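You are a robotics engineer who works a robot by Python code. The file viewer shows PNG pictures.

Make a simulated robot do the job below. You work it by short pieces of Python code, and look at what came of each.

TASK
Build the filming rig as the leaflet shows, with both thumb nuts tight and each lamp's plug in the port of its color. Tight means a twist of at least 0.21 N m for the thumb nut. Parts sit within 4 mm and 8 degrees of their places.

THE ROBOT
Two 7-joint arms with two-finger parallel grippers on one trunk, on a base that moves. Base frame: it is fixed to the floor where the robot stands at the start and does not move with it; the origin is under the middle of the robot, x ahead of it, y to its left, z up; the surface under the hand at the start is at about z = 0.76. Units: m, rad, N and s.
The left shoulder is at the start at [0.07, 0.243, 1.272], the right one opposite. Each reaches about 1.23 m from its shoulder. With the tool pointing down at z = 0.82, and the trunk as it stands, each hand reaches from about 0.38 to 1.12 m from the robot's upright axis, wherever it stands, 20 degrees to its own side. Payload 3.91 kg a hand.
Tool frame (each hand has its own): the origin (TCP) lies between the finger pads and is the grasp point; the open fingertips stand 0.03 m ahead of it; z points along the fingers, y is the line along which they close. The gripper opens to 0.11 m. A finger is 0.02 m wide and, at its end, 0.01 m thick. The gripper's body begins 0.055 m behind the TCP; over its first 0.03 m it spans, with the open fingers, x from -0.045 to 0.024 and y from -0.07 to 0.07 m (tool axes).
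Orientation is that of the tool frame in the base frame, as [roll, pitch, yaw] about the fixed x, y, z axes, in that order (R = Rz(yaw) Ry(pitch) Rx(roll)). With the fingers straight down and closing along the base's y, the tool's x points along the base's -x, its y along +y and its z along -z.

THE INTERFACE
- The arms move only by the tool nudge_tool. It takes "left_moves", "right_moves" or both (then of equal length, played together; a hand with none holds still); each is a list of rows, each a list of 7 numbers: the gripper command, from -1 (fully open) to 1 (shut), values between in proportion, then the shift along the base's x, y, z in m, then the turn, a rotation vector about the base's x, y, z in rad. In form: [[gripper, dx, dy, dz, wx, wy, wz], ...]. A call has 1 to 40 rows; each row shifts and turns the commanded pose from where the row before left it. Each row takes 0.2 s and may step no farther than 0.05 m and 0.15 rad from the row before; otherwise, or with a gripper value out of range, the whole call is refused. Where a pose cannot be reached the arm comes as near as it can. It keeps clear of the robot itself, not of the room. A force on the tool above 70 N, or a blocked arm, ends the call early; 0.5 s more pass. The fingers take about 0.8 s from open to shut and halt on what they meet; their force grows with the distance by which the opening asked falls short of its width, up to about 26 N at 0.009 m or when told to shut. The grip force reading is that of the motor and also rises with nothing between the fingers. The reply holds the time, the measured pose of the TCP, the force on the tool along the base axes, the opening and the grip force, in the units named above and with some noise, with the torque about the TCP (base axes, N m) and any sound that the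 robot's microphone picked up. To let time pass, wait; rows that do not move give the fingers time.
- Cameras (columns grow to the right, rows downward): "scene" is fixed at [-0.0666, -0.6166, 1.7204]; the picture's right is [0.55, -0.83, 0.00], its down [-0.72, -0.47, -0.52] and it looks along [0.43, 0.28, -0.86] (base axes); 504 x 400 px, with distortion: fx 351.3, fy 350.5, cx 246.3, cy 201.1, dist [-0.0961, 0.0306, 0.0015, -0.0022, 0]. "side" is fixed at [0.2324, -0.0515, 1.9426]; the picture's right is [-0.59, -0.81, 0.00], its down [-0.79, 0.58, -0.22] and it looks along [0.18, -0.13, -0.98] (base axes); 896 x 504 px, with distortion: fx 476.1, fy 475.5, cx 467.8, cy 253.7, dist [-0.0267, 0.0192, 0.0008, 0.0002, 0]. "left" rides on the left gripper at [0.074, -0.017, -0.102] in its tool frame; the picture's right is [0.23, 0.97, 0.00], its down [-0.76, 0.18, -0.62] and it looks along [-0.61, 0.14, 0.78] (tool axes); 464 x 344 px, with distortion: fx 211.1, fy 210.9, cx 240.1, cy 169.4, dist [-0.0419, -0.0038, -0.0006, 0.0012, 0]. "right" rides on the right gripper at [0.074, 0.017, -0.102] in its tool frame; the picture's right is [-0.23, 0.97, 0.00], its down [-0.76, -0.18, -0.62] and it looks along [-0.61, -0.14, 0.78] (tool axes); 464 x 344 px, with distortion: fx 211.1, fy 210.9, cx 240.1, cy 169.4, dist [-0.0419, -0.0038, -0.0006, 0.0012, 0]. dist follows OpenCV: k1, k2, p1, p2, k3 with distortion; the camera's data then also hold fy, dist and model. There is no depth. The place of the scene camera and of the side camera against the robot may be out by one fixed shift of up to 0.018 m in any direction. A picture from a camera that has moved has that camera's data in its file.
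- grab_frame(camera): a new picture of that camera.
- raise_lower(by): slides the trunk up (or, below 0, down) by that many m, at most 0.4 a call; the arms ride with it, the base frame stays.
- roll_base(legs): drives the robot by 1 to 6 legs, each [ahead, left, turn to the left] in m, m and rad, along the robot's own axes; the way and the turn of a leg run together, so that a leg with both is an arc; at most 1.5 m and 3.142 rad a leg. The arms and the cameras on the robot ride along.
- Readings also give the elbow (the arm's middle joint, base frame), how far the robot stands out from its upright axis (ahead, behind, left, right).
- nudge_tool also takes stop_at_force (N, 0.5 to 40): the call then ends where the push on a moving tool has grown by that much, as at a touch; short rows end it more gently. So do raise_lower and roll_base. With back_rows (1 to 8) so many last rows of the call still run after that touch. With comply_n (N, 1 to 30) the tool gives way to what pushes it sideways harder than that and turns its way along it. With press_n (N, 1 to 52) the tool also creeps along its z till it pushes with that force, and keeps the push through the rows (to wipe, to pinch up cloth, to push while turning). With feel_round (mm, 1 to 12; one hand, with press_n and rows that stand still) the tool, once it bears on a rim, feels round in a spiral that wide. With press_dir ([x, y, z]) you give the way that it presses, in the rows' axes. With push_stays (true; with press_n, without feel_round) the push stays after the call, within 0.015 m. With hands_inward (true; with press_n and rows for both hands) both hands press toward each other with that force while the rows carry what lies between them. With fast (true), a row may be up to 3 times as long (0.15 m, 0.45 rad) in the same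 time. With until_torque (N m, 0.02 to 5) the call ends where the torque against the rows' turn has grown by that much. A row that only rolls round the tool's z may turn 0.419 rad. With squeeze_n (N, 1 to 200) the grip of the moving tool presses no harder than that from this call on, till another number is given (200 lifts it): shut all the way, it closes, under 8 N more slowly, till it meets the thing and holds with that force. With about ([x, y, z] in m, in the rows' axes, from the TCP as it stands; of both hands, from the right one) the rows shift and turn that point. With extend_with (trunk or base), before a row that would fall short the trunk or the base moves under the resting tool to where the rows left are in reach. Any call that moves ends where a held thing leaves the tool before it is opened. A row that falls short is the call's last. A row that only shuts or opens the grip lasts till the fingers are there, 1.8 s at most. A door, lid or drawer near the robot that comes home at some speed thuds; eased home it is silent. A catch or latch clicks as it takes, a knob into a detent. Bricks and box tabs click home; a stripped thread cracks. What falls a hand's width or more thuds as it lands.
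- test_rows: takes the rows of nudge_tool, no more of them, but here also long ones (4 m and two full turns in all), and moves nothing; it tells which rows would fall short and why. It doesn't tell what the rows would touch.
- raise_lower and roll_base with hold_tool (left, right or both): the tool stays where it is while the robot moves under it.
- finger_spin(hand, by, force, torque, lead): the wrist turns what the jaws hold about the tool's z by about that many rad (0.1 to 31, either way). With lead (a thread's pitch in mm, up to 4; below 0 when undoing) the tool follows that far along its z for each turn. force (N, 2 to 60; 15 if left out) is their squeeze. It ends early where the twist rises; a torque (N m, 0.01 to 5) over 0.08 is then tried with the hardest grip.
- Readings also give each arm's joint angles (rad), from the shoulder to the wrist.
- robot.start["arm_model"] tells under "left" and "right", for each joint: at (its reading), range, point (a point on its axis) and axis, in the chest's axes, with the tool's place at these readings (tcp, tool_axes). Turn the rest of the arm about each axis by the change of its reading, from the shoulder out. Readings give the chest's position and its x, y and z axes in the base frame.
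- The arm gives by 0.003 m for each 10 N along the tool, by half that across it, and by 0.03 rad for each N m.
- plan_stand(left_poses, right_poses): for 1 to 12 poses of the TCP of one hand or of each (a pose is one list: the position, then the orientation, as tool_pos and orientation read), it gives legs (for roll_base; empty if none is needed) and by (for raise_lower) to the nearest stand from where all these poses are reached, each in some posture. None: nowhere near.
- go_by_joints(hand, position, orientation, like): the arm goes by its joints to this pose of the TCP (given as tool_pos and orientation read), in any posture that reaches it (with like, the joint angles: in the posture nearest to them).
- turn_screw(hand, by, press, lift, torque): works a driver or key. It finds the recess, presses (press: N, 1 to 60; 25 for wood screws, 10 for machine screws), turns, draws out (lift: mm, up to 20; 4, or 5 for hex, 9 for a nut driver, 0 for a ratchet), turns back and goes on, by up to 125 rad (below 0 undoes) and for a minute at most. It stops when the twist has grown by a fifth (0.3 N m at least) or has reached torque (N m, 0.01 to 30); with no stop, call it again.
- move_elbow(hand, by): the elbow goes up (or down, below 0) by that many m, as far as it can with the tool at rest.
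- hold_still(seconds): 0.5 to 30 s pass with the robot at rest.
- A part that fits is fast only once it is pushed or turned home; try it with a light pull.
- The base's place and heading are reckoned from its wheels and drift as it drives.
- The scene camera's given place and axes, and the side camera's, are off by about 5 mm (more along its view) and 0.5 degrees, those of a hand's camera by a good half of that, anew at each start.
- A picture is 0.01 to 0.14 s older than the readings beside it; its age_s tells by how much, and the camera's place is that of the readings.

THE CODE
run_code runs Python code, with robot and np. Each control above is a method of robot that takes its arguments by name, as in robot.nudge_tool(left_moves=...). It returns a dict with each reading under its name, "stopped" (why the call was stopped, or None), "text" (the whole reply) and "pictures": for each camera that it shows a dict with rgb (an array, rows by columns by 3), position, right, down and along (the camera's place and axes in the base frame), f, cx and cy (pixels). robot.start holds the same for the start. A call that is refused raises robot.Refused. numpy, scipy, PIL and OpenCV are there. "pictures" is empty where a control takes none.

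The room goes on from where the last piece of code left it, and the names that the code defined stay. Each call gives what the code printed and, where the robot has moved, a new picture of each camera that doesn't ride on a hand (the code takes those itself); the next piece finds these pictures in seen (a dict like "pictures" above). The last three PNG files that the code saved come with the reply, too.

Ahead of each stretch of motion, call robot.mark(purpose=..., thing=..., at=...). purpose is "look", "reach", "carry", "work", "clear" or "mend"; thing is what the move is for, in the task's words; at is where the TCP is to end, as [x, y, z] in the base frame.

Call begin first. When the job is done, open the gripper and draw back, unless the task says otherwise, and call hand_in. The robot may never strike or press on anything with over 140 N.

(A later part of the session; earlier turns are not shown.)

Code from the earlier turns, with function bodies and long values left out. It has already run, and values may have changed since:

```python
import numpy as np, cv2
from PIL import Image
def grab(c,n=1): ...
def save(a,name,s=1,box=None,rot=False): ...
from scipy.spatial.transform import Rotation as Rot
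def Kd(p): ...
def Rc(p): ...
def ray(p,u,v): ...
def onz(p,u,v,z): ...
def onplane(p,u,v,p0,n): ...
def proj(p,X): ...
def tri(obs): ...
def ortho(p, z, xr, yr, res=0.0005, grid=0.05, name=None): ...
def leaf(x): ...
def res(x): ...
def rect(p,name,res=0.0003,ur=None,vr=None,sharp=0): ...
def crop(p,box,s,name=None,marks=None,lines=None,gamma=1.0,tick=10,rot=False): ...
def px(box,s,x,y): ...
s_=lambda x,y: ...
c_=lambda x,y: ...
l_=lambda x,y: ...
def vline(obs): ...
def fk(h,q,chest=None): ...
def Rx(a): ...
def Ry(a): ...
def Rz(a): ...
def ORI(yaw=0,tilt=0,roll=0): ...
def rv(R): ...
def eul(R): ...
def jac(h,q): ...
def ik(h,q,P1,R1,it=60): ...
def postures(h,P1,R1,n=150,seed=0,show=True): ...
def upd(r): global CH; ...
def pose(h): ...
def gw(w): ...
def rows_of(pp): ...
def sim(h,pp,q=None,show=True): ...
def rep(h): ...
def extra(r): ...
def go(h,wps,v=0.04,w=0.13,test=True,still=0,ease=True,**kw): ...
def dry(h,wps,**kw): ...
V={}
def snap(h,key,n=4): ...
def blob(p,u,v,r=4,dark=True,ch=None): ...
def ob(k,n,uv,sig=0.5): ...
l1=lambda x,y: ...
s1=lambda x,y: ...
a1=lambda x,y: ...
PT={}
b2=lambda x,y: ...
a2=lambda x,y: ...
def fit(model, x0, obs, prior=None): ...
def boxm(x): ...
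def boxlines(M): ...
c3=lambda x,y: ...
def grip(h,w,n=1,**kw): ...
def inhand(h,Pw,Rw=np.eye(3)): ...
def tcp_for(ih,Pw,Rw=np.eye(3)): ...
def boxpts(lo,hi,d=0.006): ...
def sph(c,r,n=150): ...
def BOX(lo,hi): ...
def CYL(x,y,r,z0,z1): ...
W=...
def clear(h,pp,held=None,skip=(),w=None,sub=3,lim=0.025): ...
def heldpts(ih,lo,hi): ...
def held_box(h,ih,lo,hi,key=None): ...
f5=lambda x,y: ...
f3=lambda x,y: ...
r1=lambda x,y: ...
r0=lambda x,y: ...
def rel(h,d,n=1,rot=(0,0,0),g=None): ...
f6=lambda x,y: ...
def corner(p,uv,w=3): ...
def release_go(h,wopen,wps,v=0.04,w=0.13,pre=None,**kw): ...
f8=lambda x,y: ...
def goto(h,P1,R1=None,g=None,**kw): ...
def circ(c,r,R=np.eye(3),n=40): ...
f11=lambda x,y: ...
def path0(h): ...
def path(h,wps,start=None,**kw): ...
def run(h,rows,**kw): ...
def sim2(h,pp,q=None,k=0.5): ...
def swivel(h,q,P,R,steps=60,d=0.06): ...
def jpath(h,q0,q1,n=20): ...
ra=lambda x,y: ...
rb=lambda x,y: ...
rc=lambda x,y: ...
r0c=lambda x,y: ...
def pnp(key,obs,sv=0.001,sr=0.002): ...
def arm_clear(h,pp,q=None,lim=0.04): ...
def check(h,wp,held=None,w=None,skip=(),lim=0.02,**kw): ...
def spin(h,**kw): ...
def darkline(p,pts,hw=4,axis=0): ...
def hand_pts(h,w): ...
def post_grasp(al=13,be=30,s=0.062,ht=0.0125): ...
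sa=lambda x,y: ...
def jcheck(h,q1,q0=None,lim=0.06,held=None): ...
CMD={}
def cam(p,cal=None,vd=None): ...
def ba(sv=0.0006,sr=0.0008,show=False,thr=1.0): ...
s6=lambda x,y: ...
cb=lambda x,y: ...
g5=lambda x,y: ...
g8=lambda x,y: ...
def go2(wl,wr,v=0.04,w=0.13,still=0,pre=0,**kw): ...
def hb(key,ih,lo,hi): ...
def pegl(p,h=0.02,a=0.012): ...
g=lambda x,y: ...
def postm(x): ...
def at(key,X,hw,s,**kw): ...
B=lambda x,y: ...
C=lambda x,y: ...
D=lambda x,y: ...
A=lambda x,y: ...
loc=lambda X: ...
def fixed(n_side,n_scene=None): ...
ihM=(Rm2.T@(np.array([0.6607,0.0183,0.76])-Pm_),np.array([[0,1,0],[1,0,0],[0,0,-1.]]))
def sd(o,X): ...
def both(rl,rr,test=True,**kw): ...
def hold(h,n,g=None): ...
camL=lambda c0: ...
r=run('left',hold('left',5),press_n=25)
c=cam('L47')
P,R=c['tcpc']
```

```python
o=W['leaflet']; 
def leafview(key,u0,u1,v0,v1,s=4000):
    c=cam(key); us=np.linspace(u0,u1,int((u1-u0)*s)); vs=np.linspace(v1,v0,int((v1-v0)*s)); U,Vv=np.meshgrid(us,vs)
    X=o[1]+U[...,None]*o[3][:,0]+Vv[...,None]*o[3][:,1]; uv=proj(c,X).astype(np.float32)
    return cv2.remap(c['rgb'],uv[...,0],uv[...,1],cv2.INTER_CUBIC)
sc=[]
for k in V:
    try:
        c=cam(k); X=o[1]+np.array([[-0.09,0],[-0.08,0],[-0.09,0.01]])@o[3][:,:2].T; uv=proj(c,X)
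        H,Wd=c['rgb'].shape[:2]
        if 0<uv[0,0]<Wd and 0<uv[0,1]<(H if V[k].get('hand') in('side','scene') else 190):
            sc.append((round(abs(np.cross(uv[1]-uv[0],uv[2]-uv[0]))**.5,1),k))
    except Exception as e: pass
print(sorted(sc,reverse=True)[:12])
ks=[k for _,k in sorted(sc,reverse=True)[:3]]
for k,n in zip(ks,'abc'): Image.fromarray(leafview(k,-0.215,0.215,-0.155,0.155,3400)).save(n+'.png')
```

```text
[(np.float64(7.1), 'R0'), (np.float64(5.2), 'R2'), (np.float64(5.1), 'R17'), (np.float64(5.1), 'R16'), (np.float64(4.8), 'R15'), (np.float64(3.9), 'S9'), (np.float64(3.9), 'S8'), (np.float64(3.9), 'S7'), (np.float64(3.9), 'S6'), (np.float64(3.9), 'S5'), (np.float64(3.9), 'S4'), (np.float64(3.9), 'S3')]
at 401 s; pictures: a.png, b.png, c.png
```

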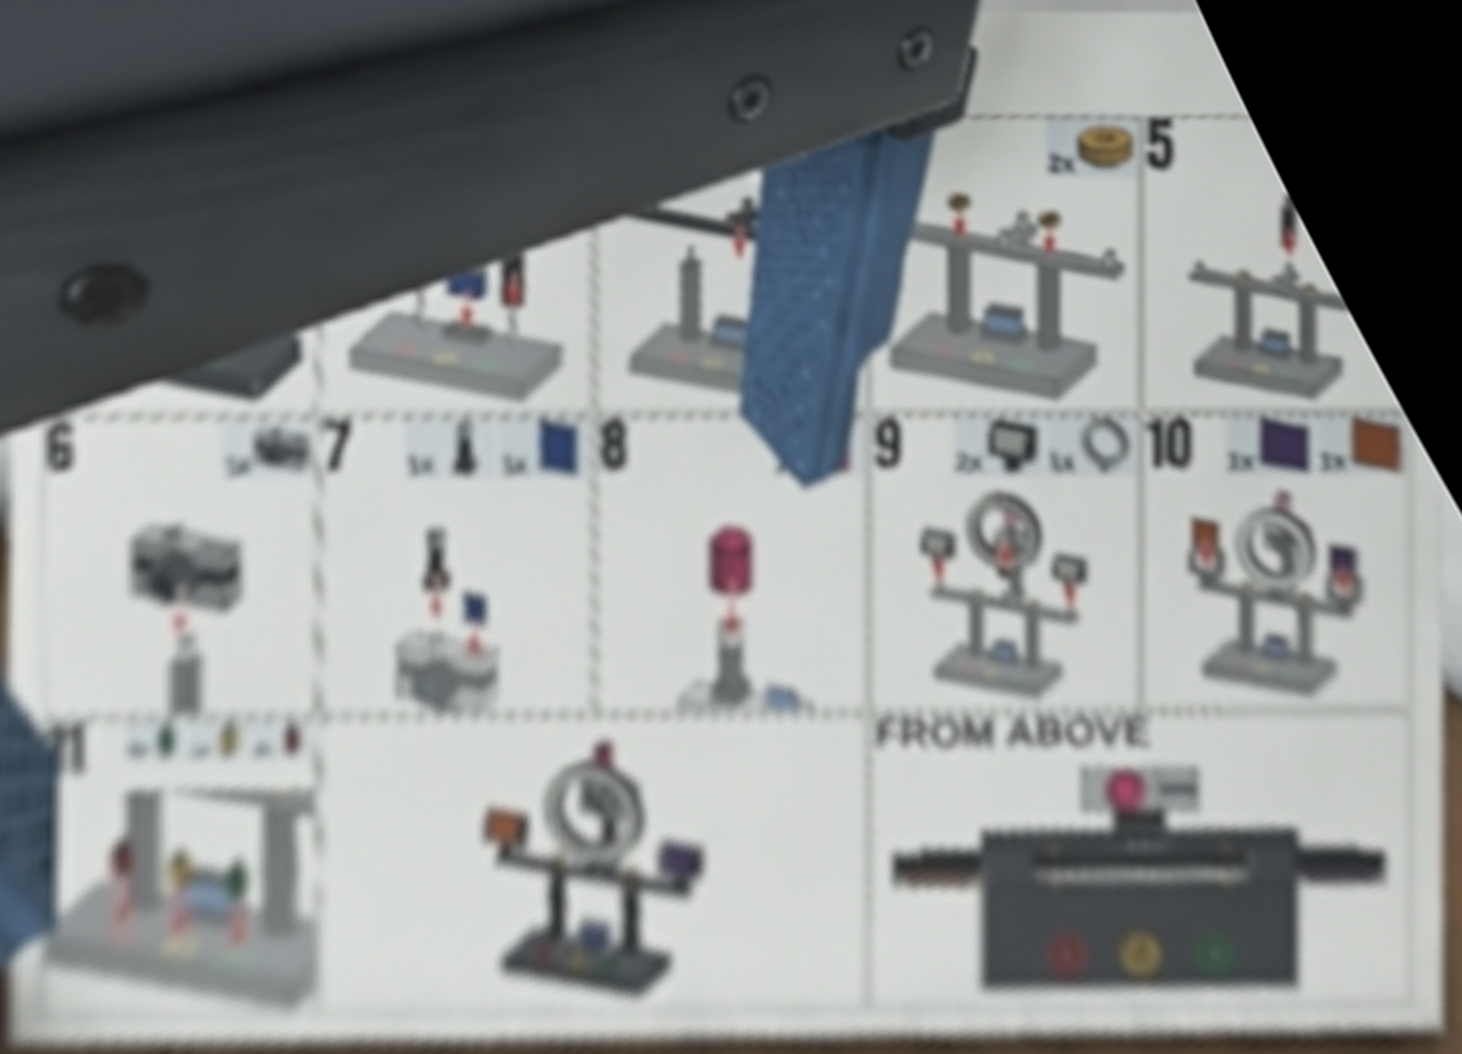

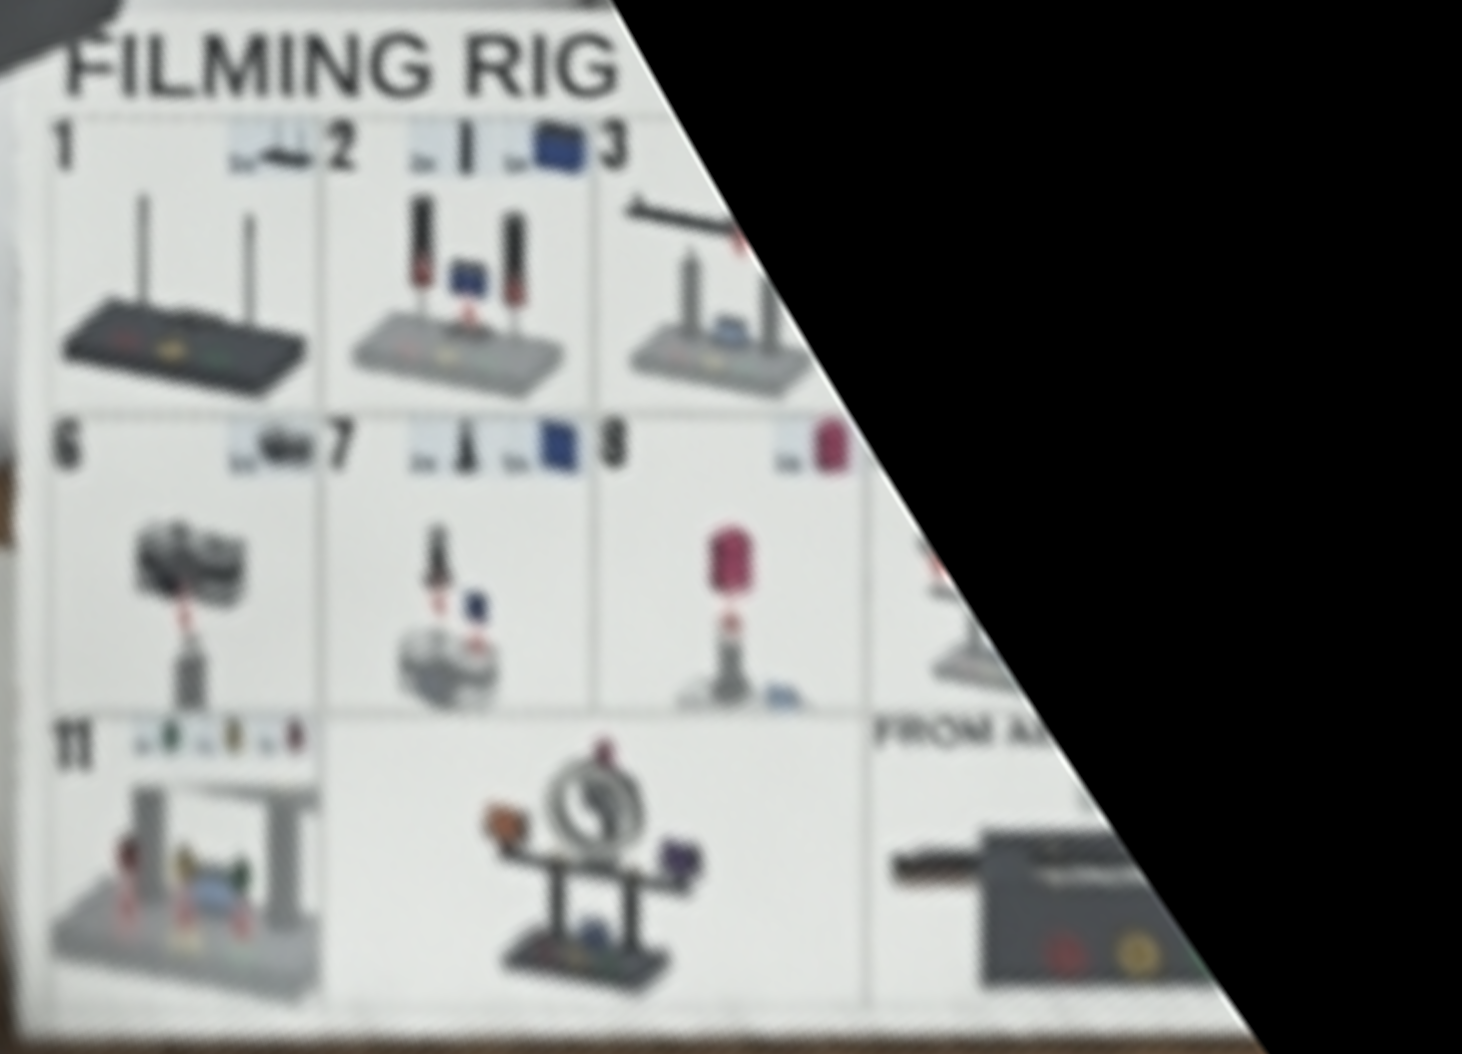

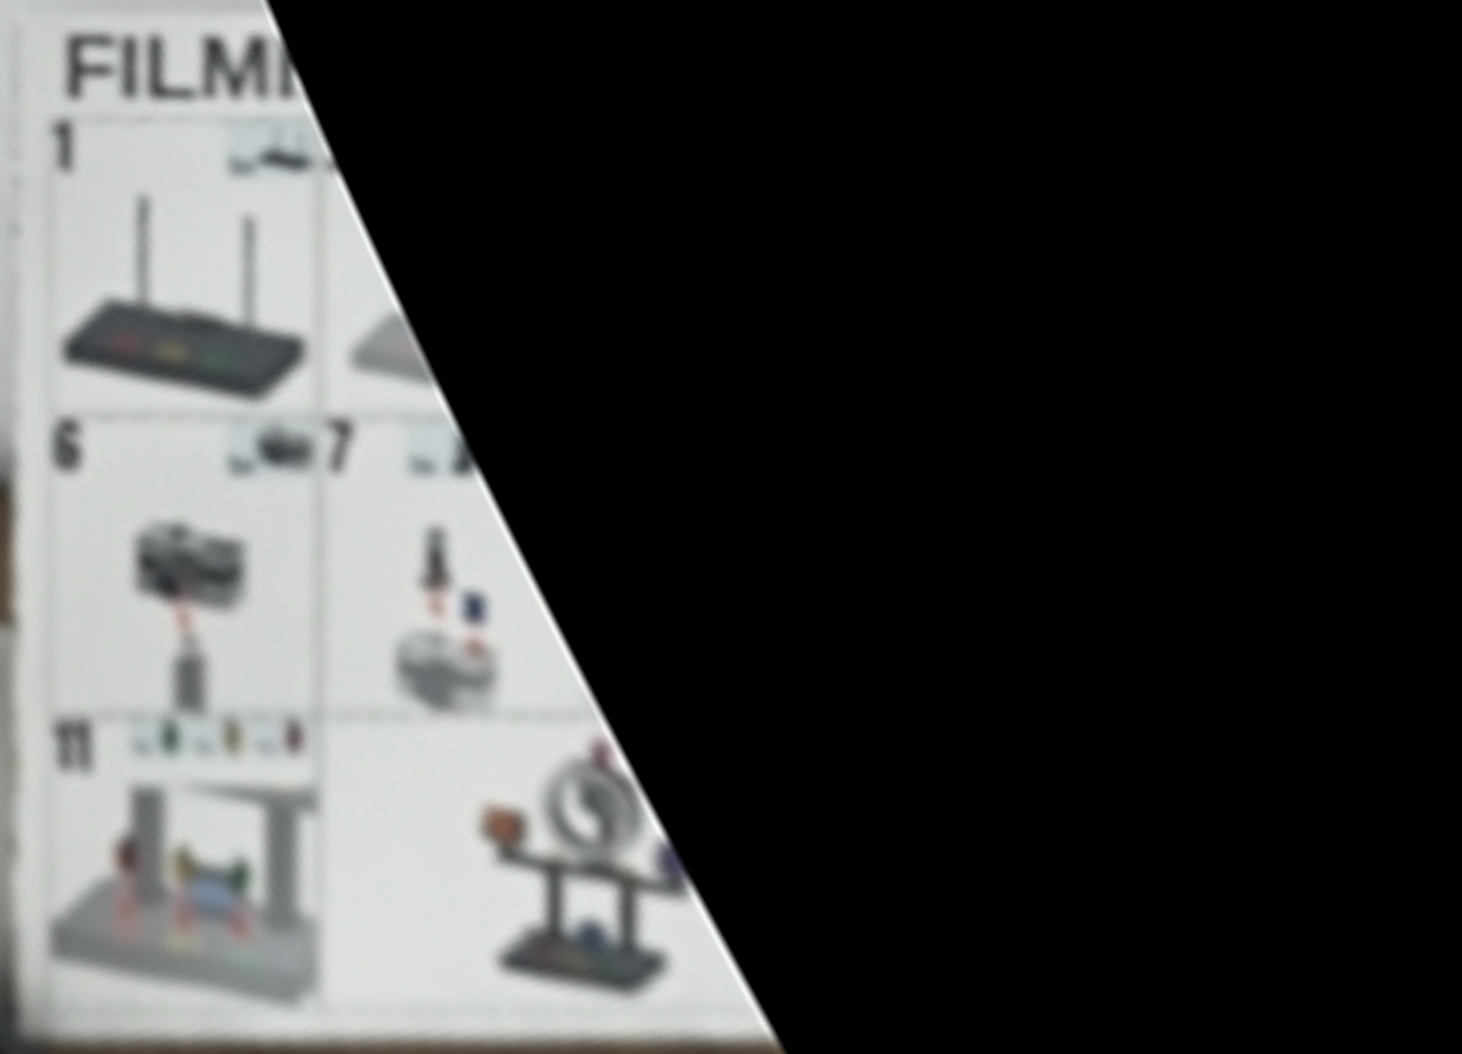

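```python
fixed('S10','C8')
def best(X,n=8,vmax=185):
    sc=[]
    for k in V:
        try:
            c=cam(k); uv=proj(c,X); H,Wd=c['rgb'].shape[:2]
            if 10<uv[0]<Wd-10 and 10<uv[1]<(H if V[k].get('hand') in('side','scene') else vmax):
                sc.append((round(float(np.linalg.norm(np.array(X)-c['position'])/c['f']*1e3),2),k))
        except Exception as e: pass
    return sorted(sc)[:n]
print(best([0.615,0.26,0.78])); print(best([0.715,0.26,0.78])); print(best([0.665,-0.25,0.78],12))
def tile(keys,X,hwm,size=500,cols=3,**kw):
    ims=[]
    for k in keys:
        c=cam(k); hw=max(6,int(hwm/np.linalg.norm(np.array(X)-c['position'])*c['f'])); im=at(k,X,hw,size/(2*hw),tick=10 if hw<60 else 20,**kw); im=cv2.resize(im,(size,size)); cv2.putText(im,k,(size-60,size-10),0,0.7,(0,255,255),2); ims.append(im)
    while len(ims)%cols: ims.append(np.zeros_like(ims[0]))
    return np.vstack([np.hstack(ims[i:i+cols]) for i in range(0,len(ims),cols)])
Image.fromarray(tile([k for _,k in best([0.615,0.26,0.78],6)],[0.615,0.26,0.775],0.05,gamma=0.6)).save('a.png')
Image.fromarray(tile([k for _,k in best([0.665,-0.25,0.78],9)],[0.655,-0.25,0.775],0.11,gamma=0.6)).save('b.png')
```

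```text
[(0.51, 'L4'), (0.64, 'L3'), (1.04, 'L22'), (1.36, 'L9'), (1.57, 'L8'), (1.69, 'L11'), (1.69, 'L13'), (1.73, 'L1')]
[(1.77, 'L8'), (1.97, 'L1'), (1.98, 'L27'), (2.05, 'L0'), (2.09, 'L6'), (2.09, 'L7'), (2.12, 'L5'), (2.15, 'L24')]
[(1.08, 'R18'), (1.59, 'R1'), (1.71, 'L16'), (1.77, 'L7'), (1.78, 'L6'), (1.81, 'L12'), (1.81, 'L5'), (1.88, 'R8'), (1.88, 'R9'), (1.96, 'R7'), (2.02, 'L21'), (2.02, 'R6')]
at 401 s; pictures: a.png, b.png
```

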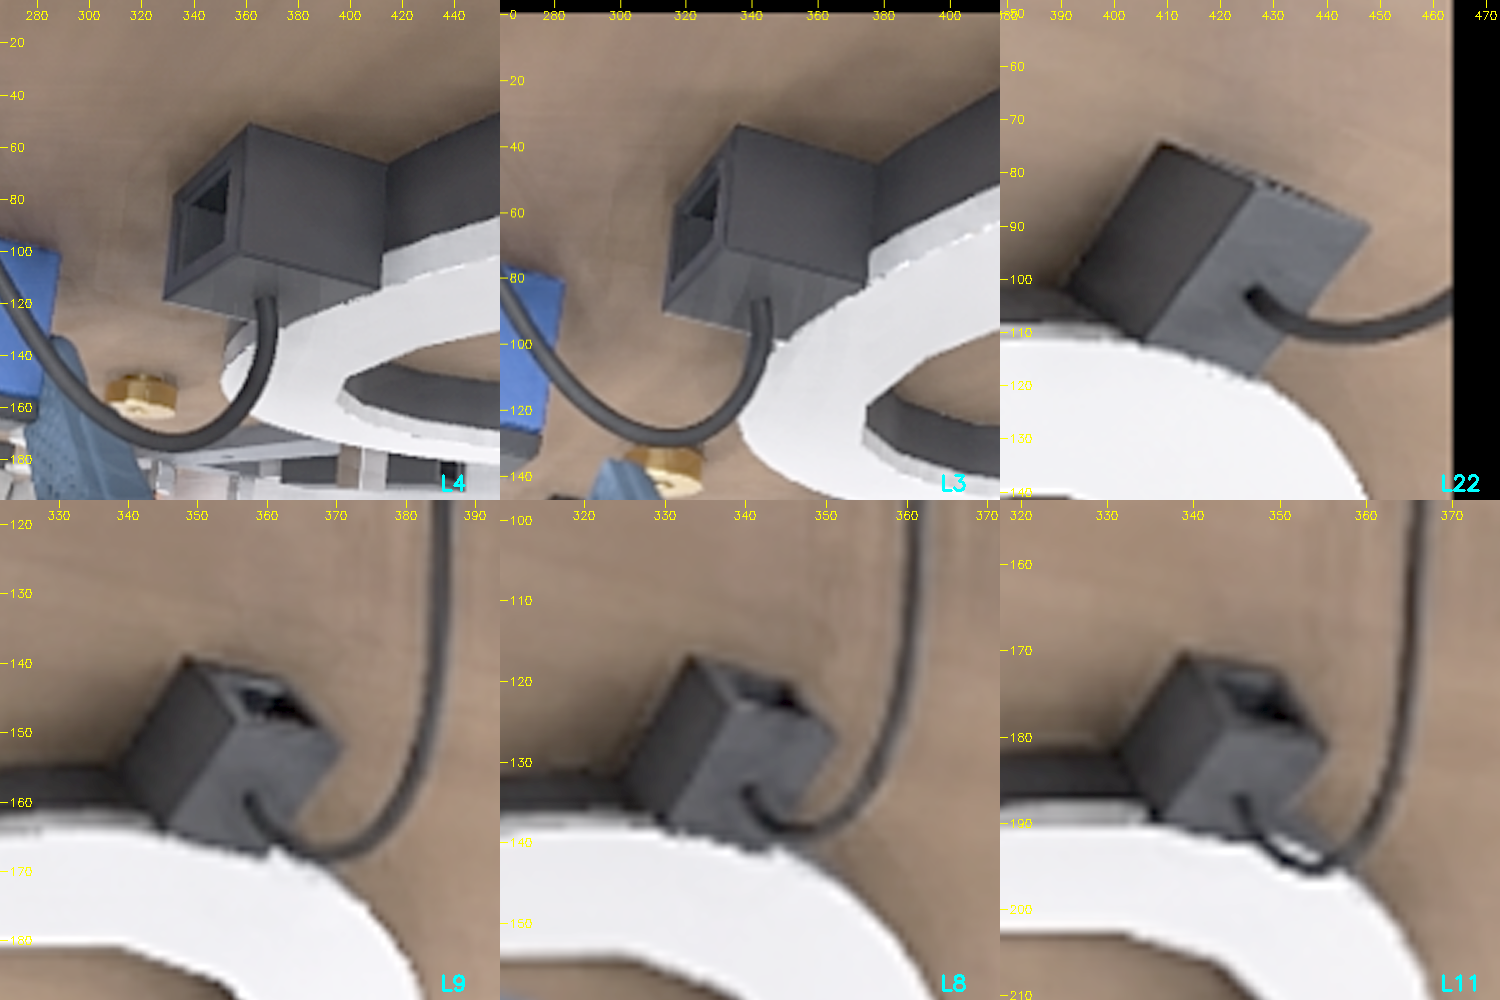

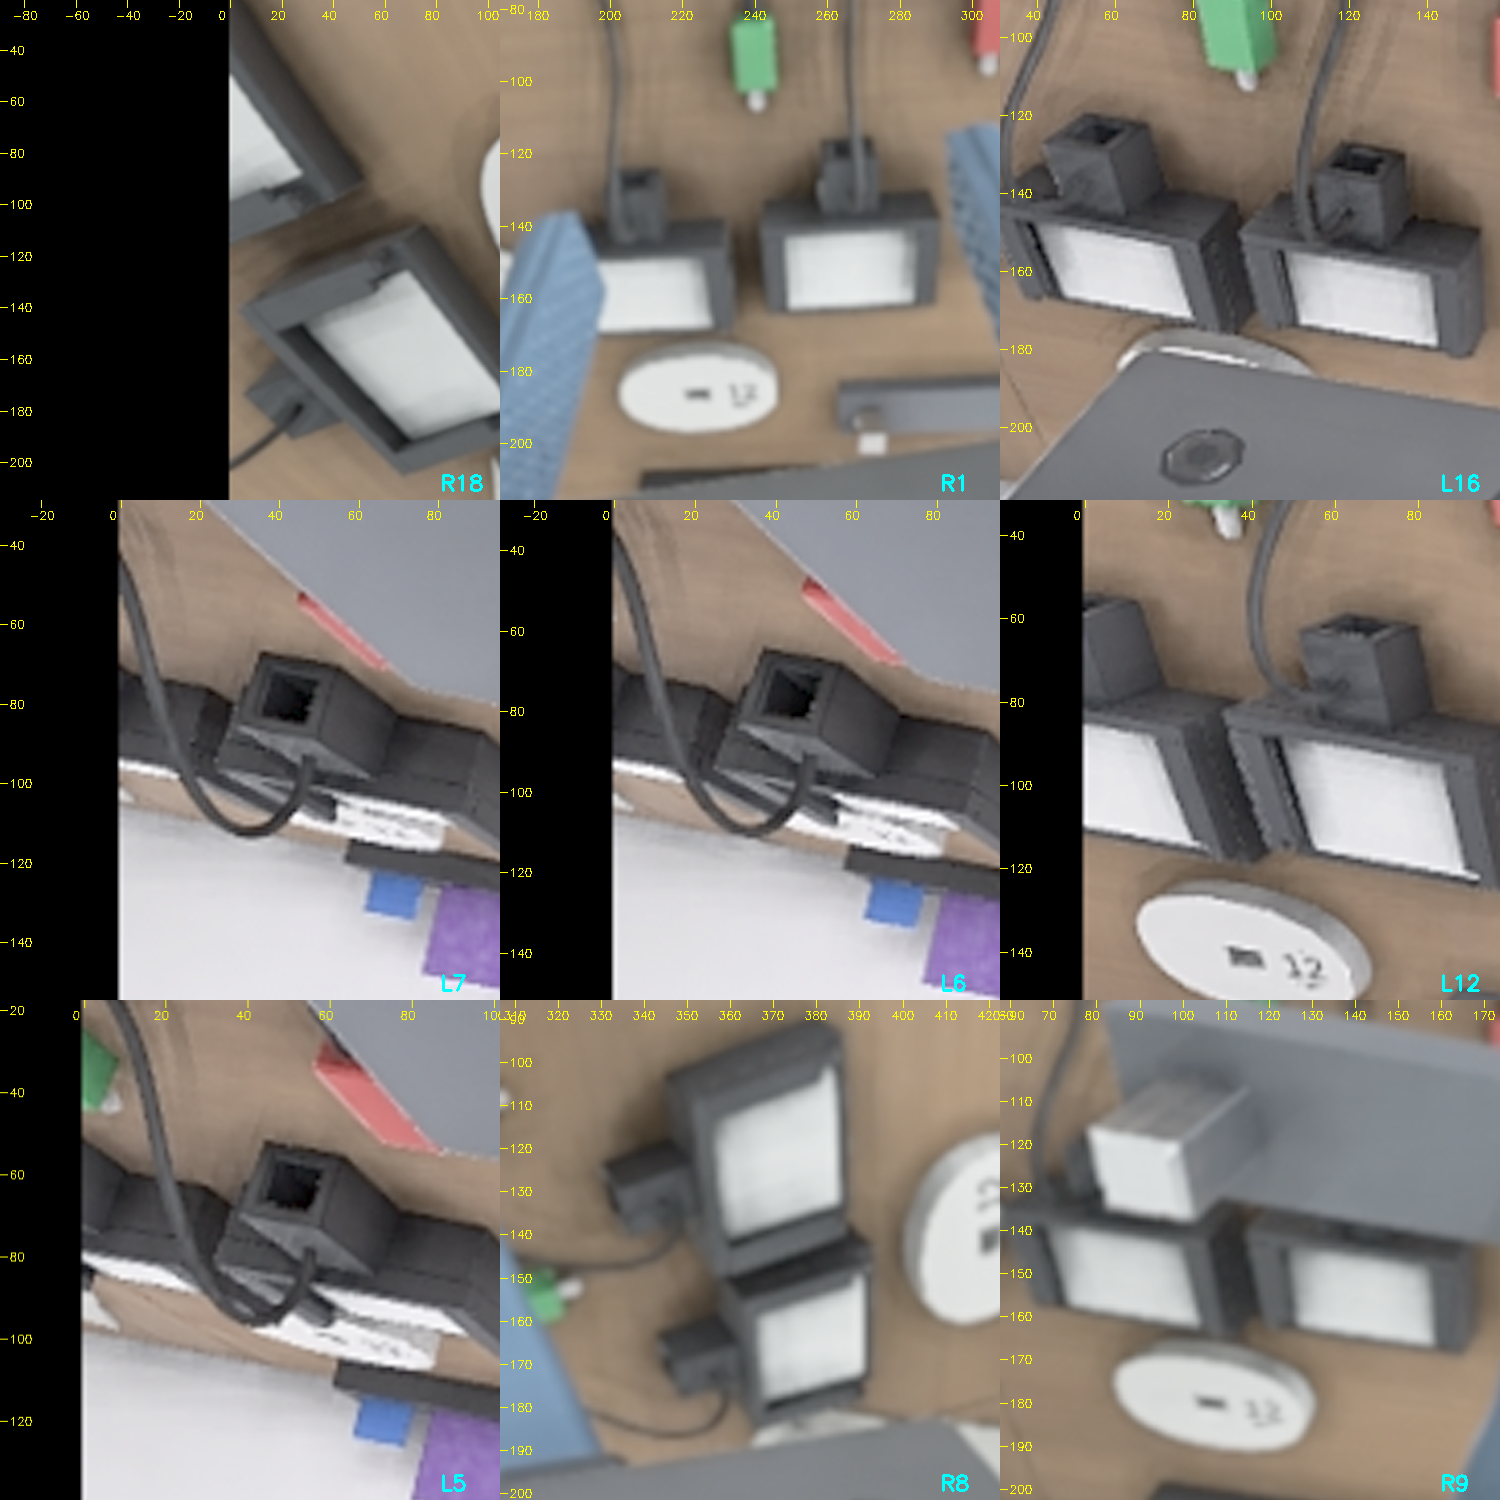

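```python
def footm(x):
    # socket-face centre x,y; yaw; width; height; z0
    cx,cy,yaw,a,h,z0=x; R=Rz(np.degrees(yaw))
    return {(j,k):np.array([cx,cy,z0+k*h])+R@[0,j*a/2,0] for j in(-1,1) for k in(0,1)}|{(j,k,'r'):np.array([cx,cy,z0+k*h])+R@[0.026,j*a/2,0] for j in(-1,1) for k in(0,1)}
x0=[0.602,0.258,0,0.022,0.022,0.76]
for k in('L4','L22','L9'): print(k,cam(k)['position'].round(3),{n:proj(cam(k),X).round(0).tolist() for n,X in footm(x0).items()})
def autofit(model,x0,pts_,prior=None,keys=None):
    x=np.array(x0,float)
    for it in range(2):
        M=model(x); ob_=[]
        for k,uv in pts_:
            c=cam(k); n=min((keys or M),key=lambda n:np.linalg.norm(proj(c,M[n])-uv)); ob_.append((k,n,uv))
        x=fit(model,x,ob_,prior)
    return x,ob_
```

```text
L4 [0.56  0.341 0.824] {(-1, 0): [323.0, 78.0], (-1, 1): [318.0, 119.0], (1, 0): [350.0, 49.0], (1, 1): [345.0, 100.0], (-1, 0, 'r'): [370.0, 89.0], (-1, 1, 'r'): [367.0, 130.0], (1, 0, 'r'): [406.0, 65.0], (1, 1, 'r'): [404.0, 115.0]}
L22 [0.596 0.106 0.935] {(-1, 0): [412.0, 69.0], (-1, 1): [431.0, 77.0], (1, 0): [433.0, 76.0], (1, 1): [454.0, 85.0], (-1, 0, 'r'): [391.0, 99.0], (-1, 1, 'r'): [407.0, 110.0], (1, 0, 'r'): [412.0, 106.0], (1, 1, 'r'): [429.0, 117.0]}
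L9 [0.509 0.088 0.984] {(-1, 0): [349.0, 136.0], (-1, 1): [357.0, 145.0], (1, 0): [365.0, 139.0], (1, 1): [374.0, 149.0], (-1, 0, 'r'): [339.0, 153.0], (-1, 1, 'r'): [345.0, 163.0], (1, 0, 'r'): [354.0, 156.0], (1, 1, 'r'): [361.0, 166.0]}
at 401 s; pictures: none, as the robot has not moved
```

```python
obs=[('L4',(1,0),(361.5,51.5)),('L4',(1,1),(358.8,100.8)),('L4',(-1,1),(328.1,118.5)),('L4',(-1,0),(332.7,78.8)),
('L22',(-1,0),(409.2,74.3)),('L22',(-1,1),(426.9,81.8)),('L22',(1,1),(448.2,90.3)),
('L9',(-1,0),(348.4,139.2)),('L9',(-1,1),(356.1,148.5)),('L9',(1,1),(370.9,152)),('L9',(1,0),(361.8,142))]
xf=fit(footm,x0,obs,prior=lambda x:[(x[5]-0.76)*2000])
c=cam('L4')
for uv in[(414.2,67.3),(411.5,114.6)]: print(onplane(c,*uv,footm(xf)[(1,0)],Rz(np.degrees(xf[2]))[:,1]).round(4))
# ring from white face mask in several views
def ringfit(k,z,c0=(0.72,0.258),thr=170):
    c=cam(k); out=[]
    g=c['rgb'].astype(np.float32).min(2)
    for a in np.radians(np.arange(0,360,5)):
        rr=np.linspace(0.04,0.105,260); X=np.c_[c0[0]+rr*np.cos(a),c0[1]+rr*np.sin(a),0*rr+z]; uv=proj(c,X).astype(np.float32)
        if uv.min()<1 or uv[:,0].max()>g.shape[1]-2 or uv[:,1].max()>g.shape[0]-2: continue
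        v=cv2.remap(g,uv[None,:,0],uv[None,:,1],cv2.INTER_LINEAR)[0]; m=v>thr
        if m[0] or m[-1] or m.sum()<80: continue
        i=np.where(m)[0]
        if i[-1]-i[0]+1!=len(i): continue
        out.append((a,rr[i[0]],rr[i[-1]]))
    o=np.array(out); A=np.c_[np.ones(len(o)),np.cos(o[:,0]),np.sin(o[:,0])]
    r=[np.linalg.lstsq(A,o[:,j],rcond=None)[0] for j in(1,2)]
    print(k,z,len(o),'in',(r[0]+[0,*c0]).round(4),'out',(r[1]+[0,*c0]).round(4),'sd',[(A@r[j]-o[:,j+1]).std().round(4) for j in(0,1)])
for k in('R15','L41','S10','L8','L1','L27'):
    for z in(0.782,):
        try: ringfit(k,z,thr=140)
        except Exception as e: print(k,e)
```

```text
x [ 0.6066  0.2587 -0.0324  0.0212  0.0212  0.7599] res [ 0.3  0.3 -1.  -0.4 -0.2 -0.  -0.4 -0.5  0.   0.2  0.1  1.1 -0.2  1.2 -0.1 -0.5 -0.5 -0.4  0.   0.1  1.1  0.6 -0.1]
[0.6325 0.2684 0.7593]
[0.6319 0.2685 0.7809]
R15 0.782 67 in [0.0617 0.7174 0.2578] out [0.0904 0.7182 0.2588] sd [np.float64(0.0005), np.float64(0.0014)]
L41 0.782 41 in [0.0621 0.7192 0.2559] out [0.0898 0.7202 0.2562] sd [np.float64(0.0004), np.float64(0.0002)]
S10 0.782 41 in [0.0624 0.719  0.2574] out [0.0898 0.7189 0.2576] sd [np.float64(0.0004), np.float64(0.001)]
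L8 0.782 50 in [0.0619 0.7182 0.2557] out [0.0903 0.7198 0.257 ] sd [np.float64(0.0016), np.float64(0.0006)]
L1 0.782 40 in [0.0605 0.7172 0.2554] out [0.09   0.7193 0.2572] sd [np.float64(0.0005), np.float64(0.0005)]
L27 0.782 67 in [0.0606 0.7169 0.2544] out [0.09   0.7186 0.2561] sd [np.float64(0.0009), np.float64(0.0006)]
at 401 s; pictures: none, as the robot has not moved
```

```python
def topview(k,c0,hw,z,s=3500,gamma=1):
    c=cam(k); n=int(2*hw*s); t=np.linspace(hw,-hw,n); Yy,Xx=np.meshgrid(t+c0[1],t+c0[0]); uv=proj(c,np.dstack([Xx,Yy,0*Xx+z])).astype(np.float32)
    im=cv2.remap(c['rgb'],uv[...,0],uv[...,1],cv2.INTER_CUBIC); return (255*(im/255.)**gamma).astype(np.uint8)
ims=[topview(k,(0.7188,0.2565),0.12,0.782,3000) for k in('R15','L41','L27','L22')]
for im in ims:
    n=im.shape[0]
    for a in range(0,360,15):
        d=np.array([-np.sin(np.radians(a)),np.cos(np.radians(a))]); p=n/2+d*0.045*3000; q=n/2+d*0.055*3000
        cv2.line(im,tuple(p.astype(int)),tuple(q.astype(int)),(0,255,0),1)
Image.fromarray(np.vstack([np.hstack(ims[:2]),np.hstack(ims[2:])])).save('a.png')
```

```text
at 401 s; pictures: a.png
```

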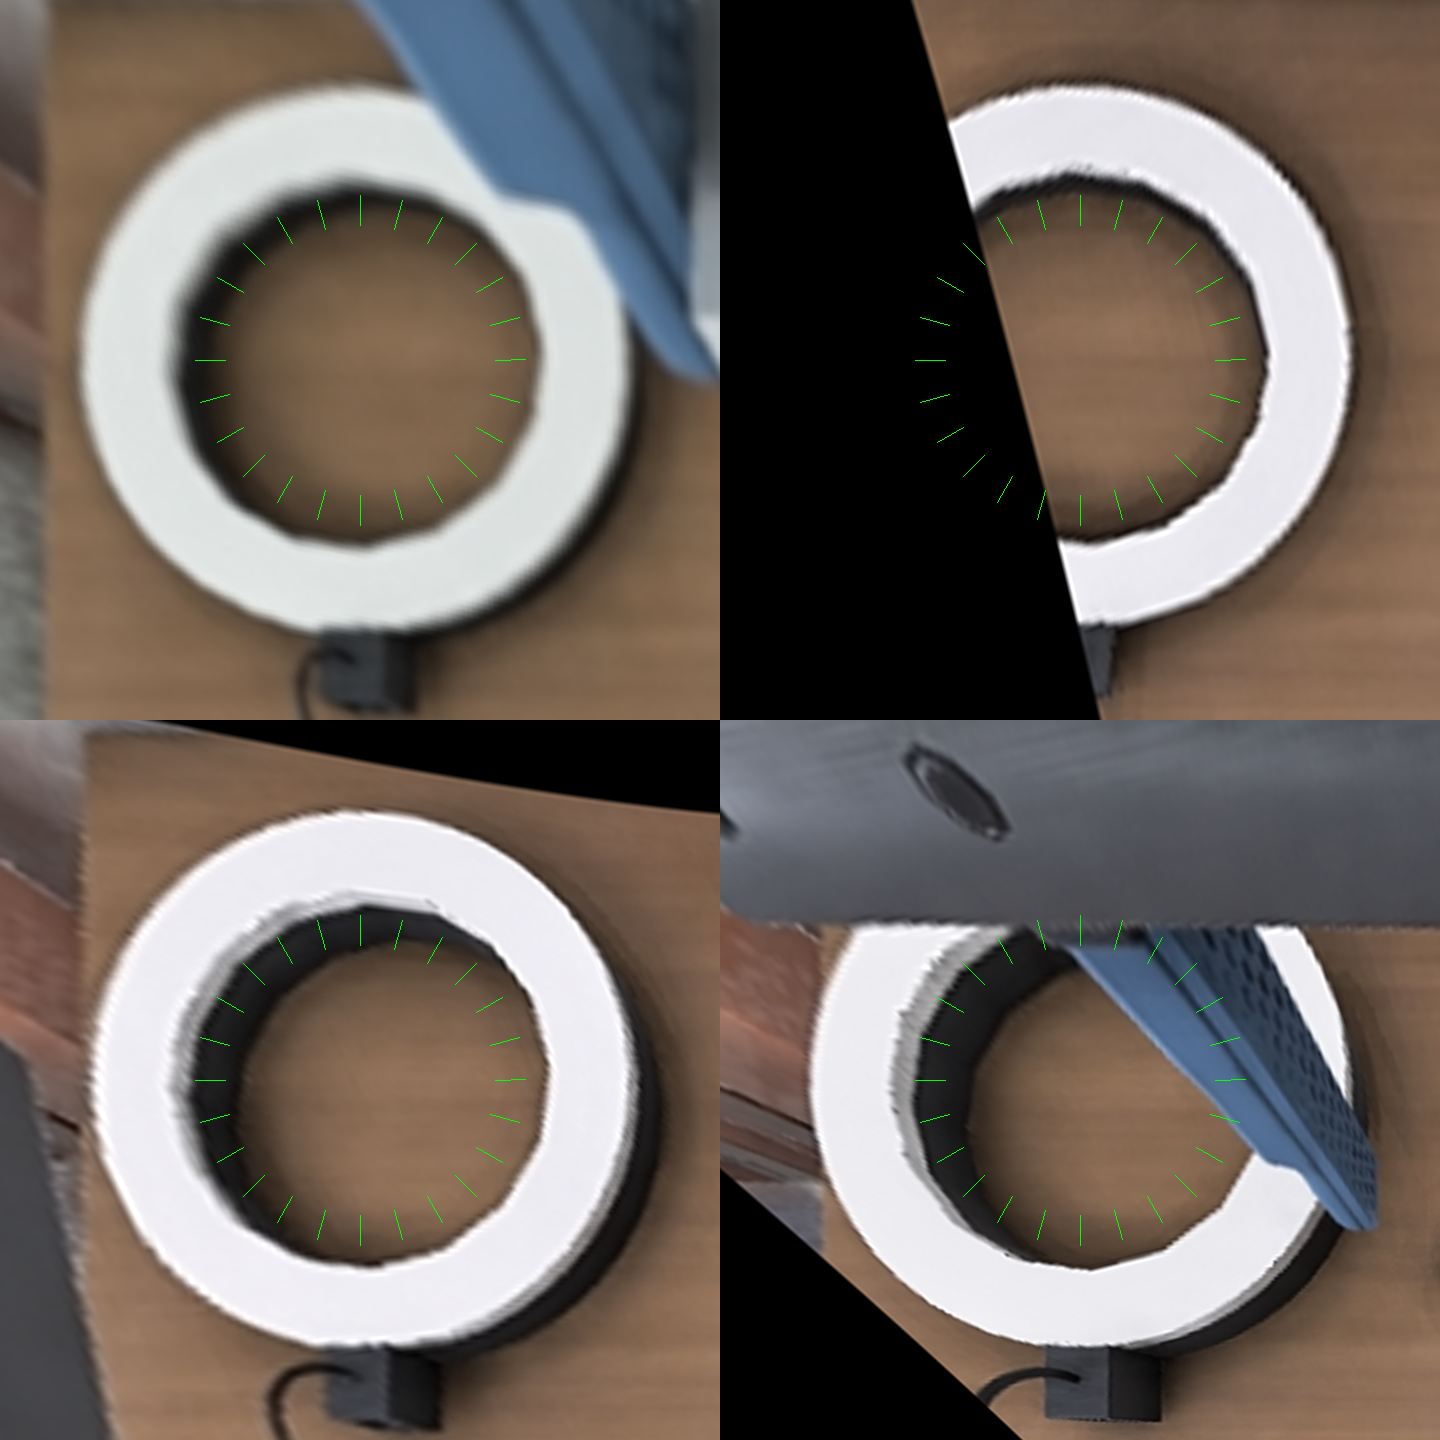

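```python
W['micM']=CYL(0.5773,0.0104,0.0125,1.073,1.134)
ringO=np.array([0.6066,0.2587,0.7706]); ringYaw=-1.3
# lamp frame: origin at socket mouth, axes = world axes when mounted; lying: R = Rz(yaw) Ry(+90)
def lyingR(yaw): return Rz(yaw)@Ry(90)
print(lyingR(0).round(2))
a=np.linspace(0,2*np.pi,48)
ringpts=np.vstack([np.c_[0*a+x,r*np.sin(a),0.112+r*np.cos(a)] for x in(-0.0115,0.0106) for r in(0.061,0.09)]+[boxpts([-0.0106,-0.0106,0],[0.0106,0.0106,0.025],0.005)])
def ring_grasp(O,yaw,tilt,ang=33.75):
    Rl=lyingR(yaw); C=O+Rl@[0,0,0.112]
    g=C+Rz(yaw)@np.array([-np.cos(np.radians(ang)),np.sin(np.radians(ang)),0])*0.0752
    R=ORI(90-ang+yaw,tilt); ztip=0.7635+0.01*abs(np.sin(np.radians(tilt)))
    tip=np.array([g[0],g[1],0.7745])+R[:,2]*(0.7745-ztip)/(-R[2,2])
    P=tip-0.03*R[:,2]; return P,R,(R.T@(O-P),R.T@Rl)
Pl,Rl=path0('left')
for tl in(0,-15,-25):
    P,R,ih=ring_grasp(ringO,ringYaw,tl); print('--- tilt',tl,P.round(4),R[:,2].round(2),ih[0].round(4))
    wl=[(Pl+[0,0.04,0.025],Rl,0.04),(np.array([0.63,0.22,1.02]),ORI(-10,tl/2),0.05),(P-R[:,2]*0.06,R,0.05),(P,R,0.05)]
    E=check('left',wl,lim=0.02,skip=('ring',))
    Pf,Rf=tcp_for(ih,PT['pC']*[1,1,0]+[0,0,0.932]); print(' final',Pf.round(3),Rf[:,2].round(2))
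    wc=[tcp_for(ih,ringO+[0,0,0.04],lyingR(ringYaw))+(0.028,),tcp_for(ih,[0.56,0.26,0.88],Ry(55))+(0.028,),tcp_for(ih,[0.49,0.2,0.968],Ry(5))+(0.028,),tcp_for(ih,[0.488,0.05,0.972])+(0.028,),tcp_for(ih,[0.5152,-0.0013,0.962])+(0.028,),(Pf,Rf,0.036)]
    pp=path('left',wc,start=(P,R)); print(len(pp)); clear('left',pp,ringpts@ih[1].T+ih[0],skip=('ring','pC','table'),lim=0.02); arm_clear('left',pp,q=E[-1][4:])
    Ph,Rh=wc[-2][:2]; X=Rh.T@(PT['pC']-Ph)-[0.074,-0.017,-0.102]; d=X@[-0.61,0.14,0.78]; print(' peg uv',240+211*(X@[0.23,0.97,0])/d,169+211*(X@[-0.76,0.18,-0.62])/d)
    print(robot.plan_stand(left_poses=[list(Pf)+list(Rot.from_matrix(Rf).as_euler('xyz'))])['text'])
```

```text
[[ 0.  0.  1.]
 [ 0.  1.  0.]
 [-1.  0.  0.]]
--- tilt 0 [0.657  0.2993 0.7935] [ 0.  0. -1.] [0.0622 0.0179 0.0229]
24 rows every row is in reach
  clr ('fingers', 'table') 3.5 at [0.657 0.299 0.794]
  clr ('fingers', 'micM') 7.2 at [0.578 0.019 1.115]
  clr ('fingers', 'camB') 8.9 at [0.578 0.015 1.112]
  clr ('fingers', 'camP') 13.4 at [0.578 0.015 1.112]
  clr ('fingers', 'lens') 14.8 at [0.578 0.015 1.112]
sim2 elbow min [0.3299 0.5187 1.112 ] max [0.5341 0.6762 1.2632] err 0.0 q [ 0.62  0.73 -1.17  1.68  0.86 -1.36  1.85]
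  arm []
 final [0.492 0.04  0.981] [ 1.  0. -0.]
21
  clr ('held', 'bar') -0.0 at [0.492 0.04  0.981]
  clr ('held', 'stub') -0.0 at [0.492 0.04  0.981]
  clr ('fingers', 'nutL') 1.7 at [0.492 0.04  0.981]
  clr ('fingers', 'rodL') 9.3 at [0.492 0.04  0.981]
  clr ('fingers', 'lens') 11.0 at [0.492 0.04  0.997]
  clr ('held', 'lens') 12.6 at [0.486 0.052 1.009]
  clr ('fingers', 'bar') 13.4 at [0.492 0.04  0.981]
  clr ('held', 'pL') 13.8 at [0.521 0.268 0.98 ]
sim2 elbow min [0.1556 0.5302 0.9682] max [0.331  0.7415 1.1511] err 0.0 q [ 0.24  0.46 -1.34  2.07 -1.21 -1.39  2.45]
  arm []
 peg uv 318.60707359316416 41.67293853723061
legs: []
by: -0.1
--- tilt -15 [0.6602 0.3039 0.7951] [-0.15 -0.21 -0.97] [0.0591 0.0179 0.0412]
24 rows every row is in reach
  clr ('fingers', 'table') 3.8 at [0.66  0.304 0.795]
  clr ('fingers', 'micM') 7.2 at [0.578 0.019 1.115]
  clr ('fingers', 'camB') 8.9 at [0.578 0.015 1.112]
  clr ('fingers', 'camP') 13.4 at [0.578 0.015 1.112]
  clr ('fingers', 'lens') 14.8 at [0.578 0.015 1.112]
  clr ('body', 'headboard') 18.7 at [0.668 0.314 0.843]
sim2 elbow min [0.3352 0.5188 1.1269] max [0.5341 0.6856 1.2633] err 0.0 q [ 0.65  0.75 -1.18  1.6   1.18 -1.27  1.69]
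  arm [(('fore', 'headboard'), 25)]
 final [0.491 0.045 0.985] [ 0.97 -0.22 -0.14]
21
  clr ('held', 'bar') -0.0 at [0.491 0.045 0.985]
  clr ('held', 'stub') -0.0 at [0.491 0.045 0.985]
  clr ('fingers', 'nutL') 3.3 at [0.491 0.045 0.985]
  clr ('fingers', 'rodL') 10.0 at [0.491 0.045 0.985]
  clr ('held', 'lens') 12.6 at [0.485 0.056 1.012]
  clr ('fingers', 'lens') 13.1 at [0.491 0.045 1.   ]
  clr ('held', 'pL') 13.6 at [0.521 0.272 0.983]
  clr ('fingers', 'bar') 15.0 at [0.491 0.045 0.985]
sim2 elbow min [0.1177 0.5609 0.9726] max [0.3358 0.7682 1.1821] err 0.0 q [ 0.14  0.52 -1.2   2.17 -1.01 -1.1   2.32]
  arm [(('fore', 'headboard'), 38)]
 peg uv 306.3922981636629 43.05439685339981
legs: []
by: 0.0
--- tilt -25 [0.6625 0.3071 0.7949] [-0.24 -0.35 -0.91] [0.0547 0.0179 0.0524]
24 rows every row is in reach
  clr ('body', 'headboard') -15.0 at [0.675 0.324 0.84 ]
  clr ('fingers', 'table') 3.9 at [0.662 0.307 0.795]
  clr ('fingers', 'micM') 7.2 at [0.578 0.019 1.115]
  clr ('fingers', 'camB') 8.9 at [0.578 0.015 1.112]
  clr ('fingers', 'camP') 13.4 at [0.578 0.015 1.112]
  clr ('fingers', 'lens') 14.9 at [0.578 0.015 1.112]
sim2 elbow min [0.3429 0.5189 1.1368] max [0.5341 0.6889 1.2633] err 0.0 q [ 0.68  0.76 -1.2   1.53  1.41 -1.24  1.56]
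  arm [(('fore', 'headboard'), -18)]
 final [0.491 0.048 0.987] [ 0.91 -0.35 -0.23]
21
  clr ('body', 'headboard') -1.7 at [0.662 0.307 0.8  ]
  clr ('held', 'bar') -0.0 at [0.491 0.048 0.987]
  clr ('held', 'stub') -0.0 at [0.491 0.048 0.987]
  clr ('fingers', 'nutL') 4.4 at [0.491 0.048 0.987]
  clr ('fingers', 'rodL') 10.3 at [0.491 0.048 0.987]
  clr ('held', 'lens') 12.6 at [0.485 0.06  1.014]
  clr ('held', 'pL') 13.4 at [0.522 0.276 0.985]
  clr ('fingers', 'lens') 13.6 at [0.491 0.048 1.003]
  clr ('fingers', 'bar') 16.8 at [0.491 0.048 0.987]
sim2 elbow min [0.1082 0.5822 0.9821] max [0.343  0.7841 1.2064] err 0.0 q [ 0.12  0.56 -1.13  2.22 -0.8  -0.95  2.2 ]
  arm [(('fore', 'headboard'), 3)]
 peg uv 298.80059145359553 48.27350319646534
legs: []
by: 0.0
at 401 s; pictures: scene, side
```

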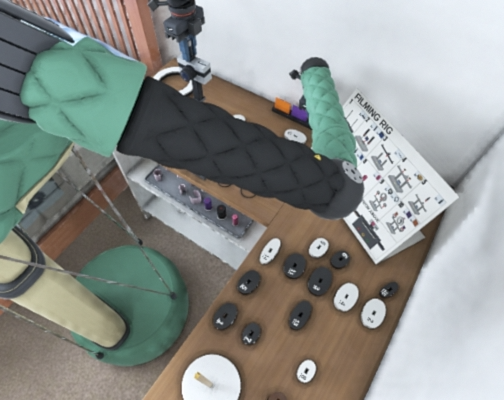

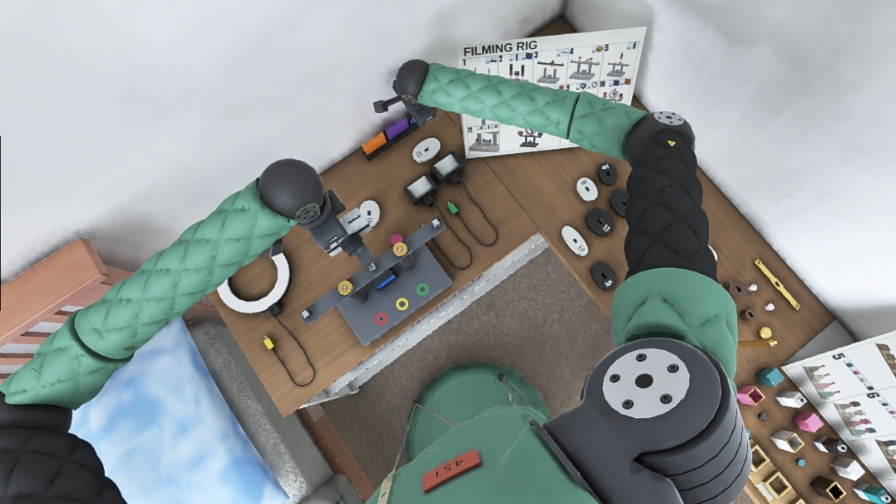

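```python
def testall(h,wps,start=None,n=38):
    pp=path(h,wps,v=0.12,w=0.3,ease=False); 
    if len(pp)>41: pp=path(h,wps,n=40,ease=False)
    return robot.test_rows(**{h+'_moves':rows_of(pp)})['text']
for tl in(-8,-13):
    P,R,ih=ring_grasp(ringO,ringYaw,tl)
    wl=[(Pl+[0,0.04,0.025],Rl,0.04),(np.array([0.63,0.22,1.02]),ORI(-10,tl/2),0.05),(P-R[:,2]*0.06,R,0.05),(P,R,0.05)]
    wc=[tcp_for(ih,ringO+[0,0,0.04],lyingR(ringYaw))+(0.028,),tcp_for(ih,[0.56,0.26,0.88],Ry(55))+(0.028,),tcp_for(ih,[0.49,0.2,0.968],Ry(5))+(0.028,),tcp_for(ih,[0.488,0.05,0.972])+(0.028,),tcp_for(ih,[0.5152,-0.0013,0.962])+(0.028,),tcp_for(ih,[0.5152,-0.0013,0.925])+(0.028,)]
    Pf,Rf,_=wc[-1]
    print(tl,testall('left',wl+wc+[(Pf+[-0.03,0.03,0.02],Rf,0.034)]))
```

```text
-8 every row is in reach
-13 every row is in reach
at 401 s; pictures: scene, side
```

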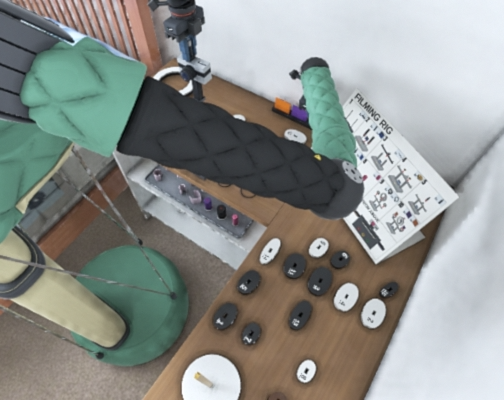

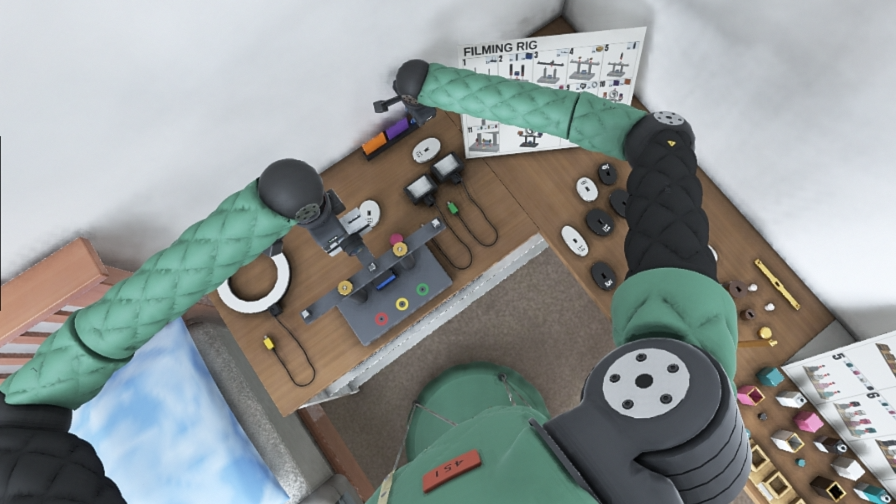

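```python
r=robot.grab_frame(camera='left'); print({k:v for k,v in r.items() if k.startswith('left_')}, r['pictures']['left']['position'], V['L47']['position'])
```

```text
{} [0.5599 0.084  1.212 ] [0.5599 0.084  1.212 ]
at 401 s; pictures: none, as the robot has not moved
```

```python
r=upd(robot.hold_still(seconds=0.5)); print(r.get('left_mean force')); rep('left')
if r['left_mean force'][2]<5:
    CMD['left']=pose('left'); Pl,Rl=path0('left')
    Pg,Rg,ihR=ring_grasp(ringO,ringYaw,-11)
    robot.mark(purpose='reach',thing='ring light',at=list(Pg))
    wl=[(Pl+[0,0.04,0.025],Rl,0.042),(np.array([0.63,0.22,1.02]),ORI(-10,-5),0.05),(Pg-Rg[:,2]*0.055,Rg,0.05)]
    r=release_go('left',0.042,wl,still=1) if False else release_go('left',0.042,wl)
    snap('left','L48')
    def lampL(O,R): return [circ(O+R@[-0.0115,0,0.112],r_,R@Ry(90)) for r_ in(0.0615,0.09)]+boxlines({(i,j,k):O+R@[i*0.0106,j*0.0106,k*0.024] for i in(-1,1) for j in(-1,1) for k in(0,1)})
    crop(cam('L48'),(0,0,464,240),3.5,'a.png',lines=lampL(ringO,lyingR(ringYaw)),tick=20,gamma=0.7)
```

```text
[0.19, 2.55, 24.0]
left t 401.8 P [0.5775 0.0103 1.1092] z [ 0.005  0.002 -1.   ] y [ 1.    -0.001  0.005] F [0.1, 1.9, 24.1] T [0.04, 0.03, 0.02] w 0.0209 gf 26.4
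   q [1.136, 0.422, -1.417, 2.054, 1.192, -1.723, 0.002] el [0.5343, 0.5068, 1.2414] chest [0.0108, 0.0757, 1.4511]
at 402 s; pictures: scene, side
```

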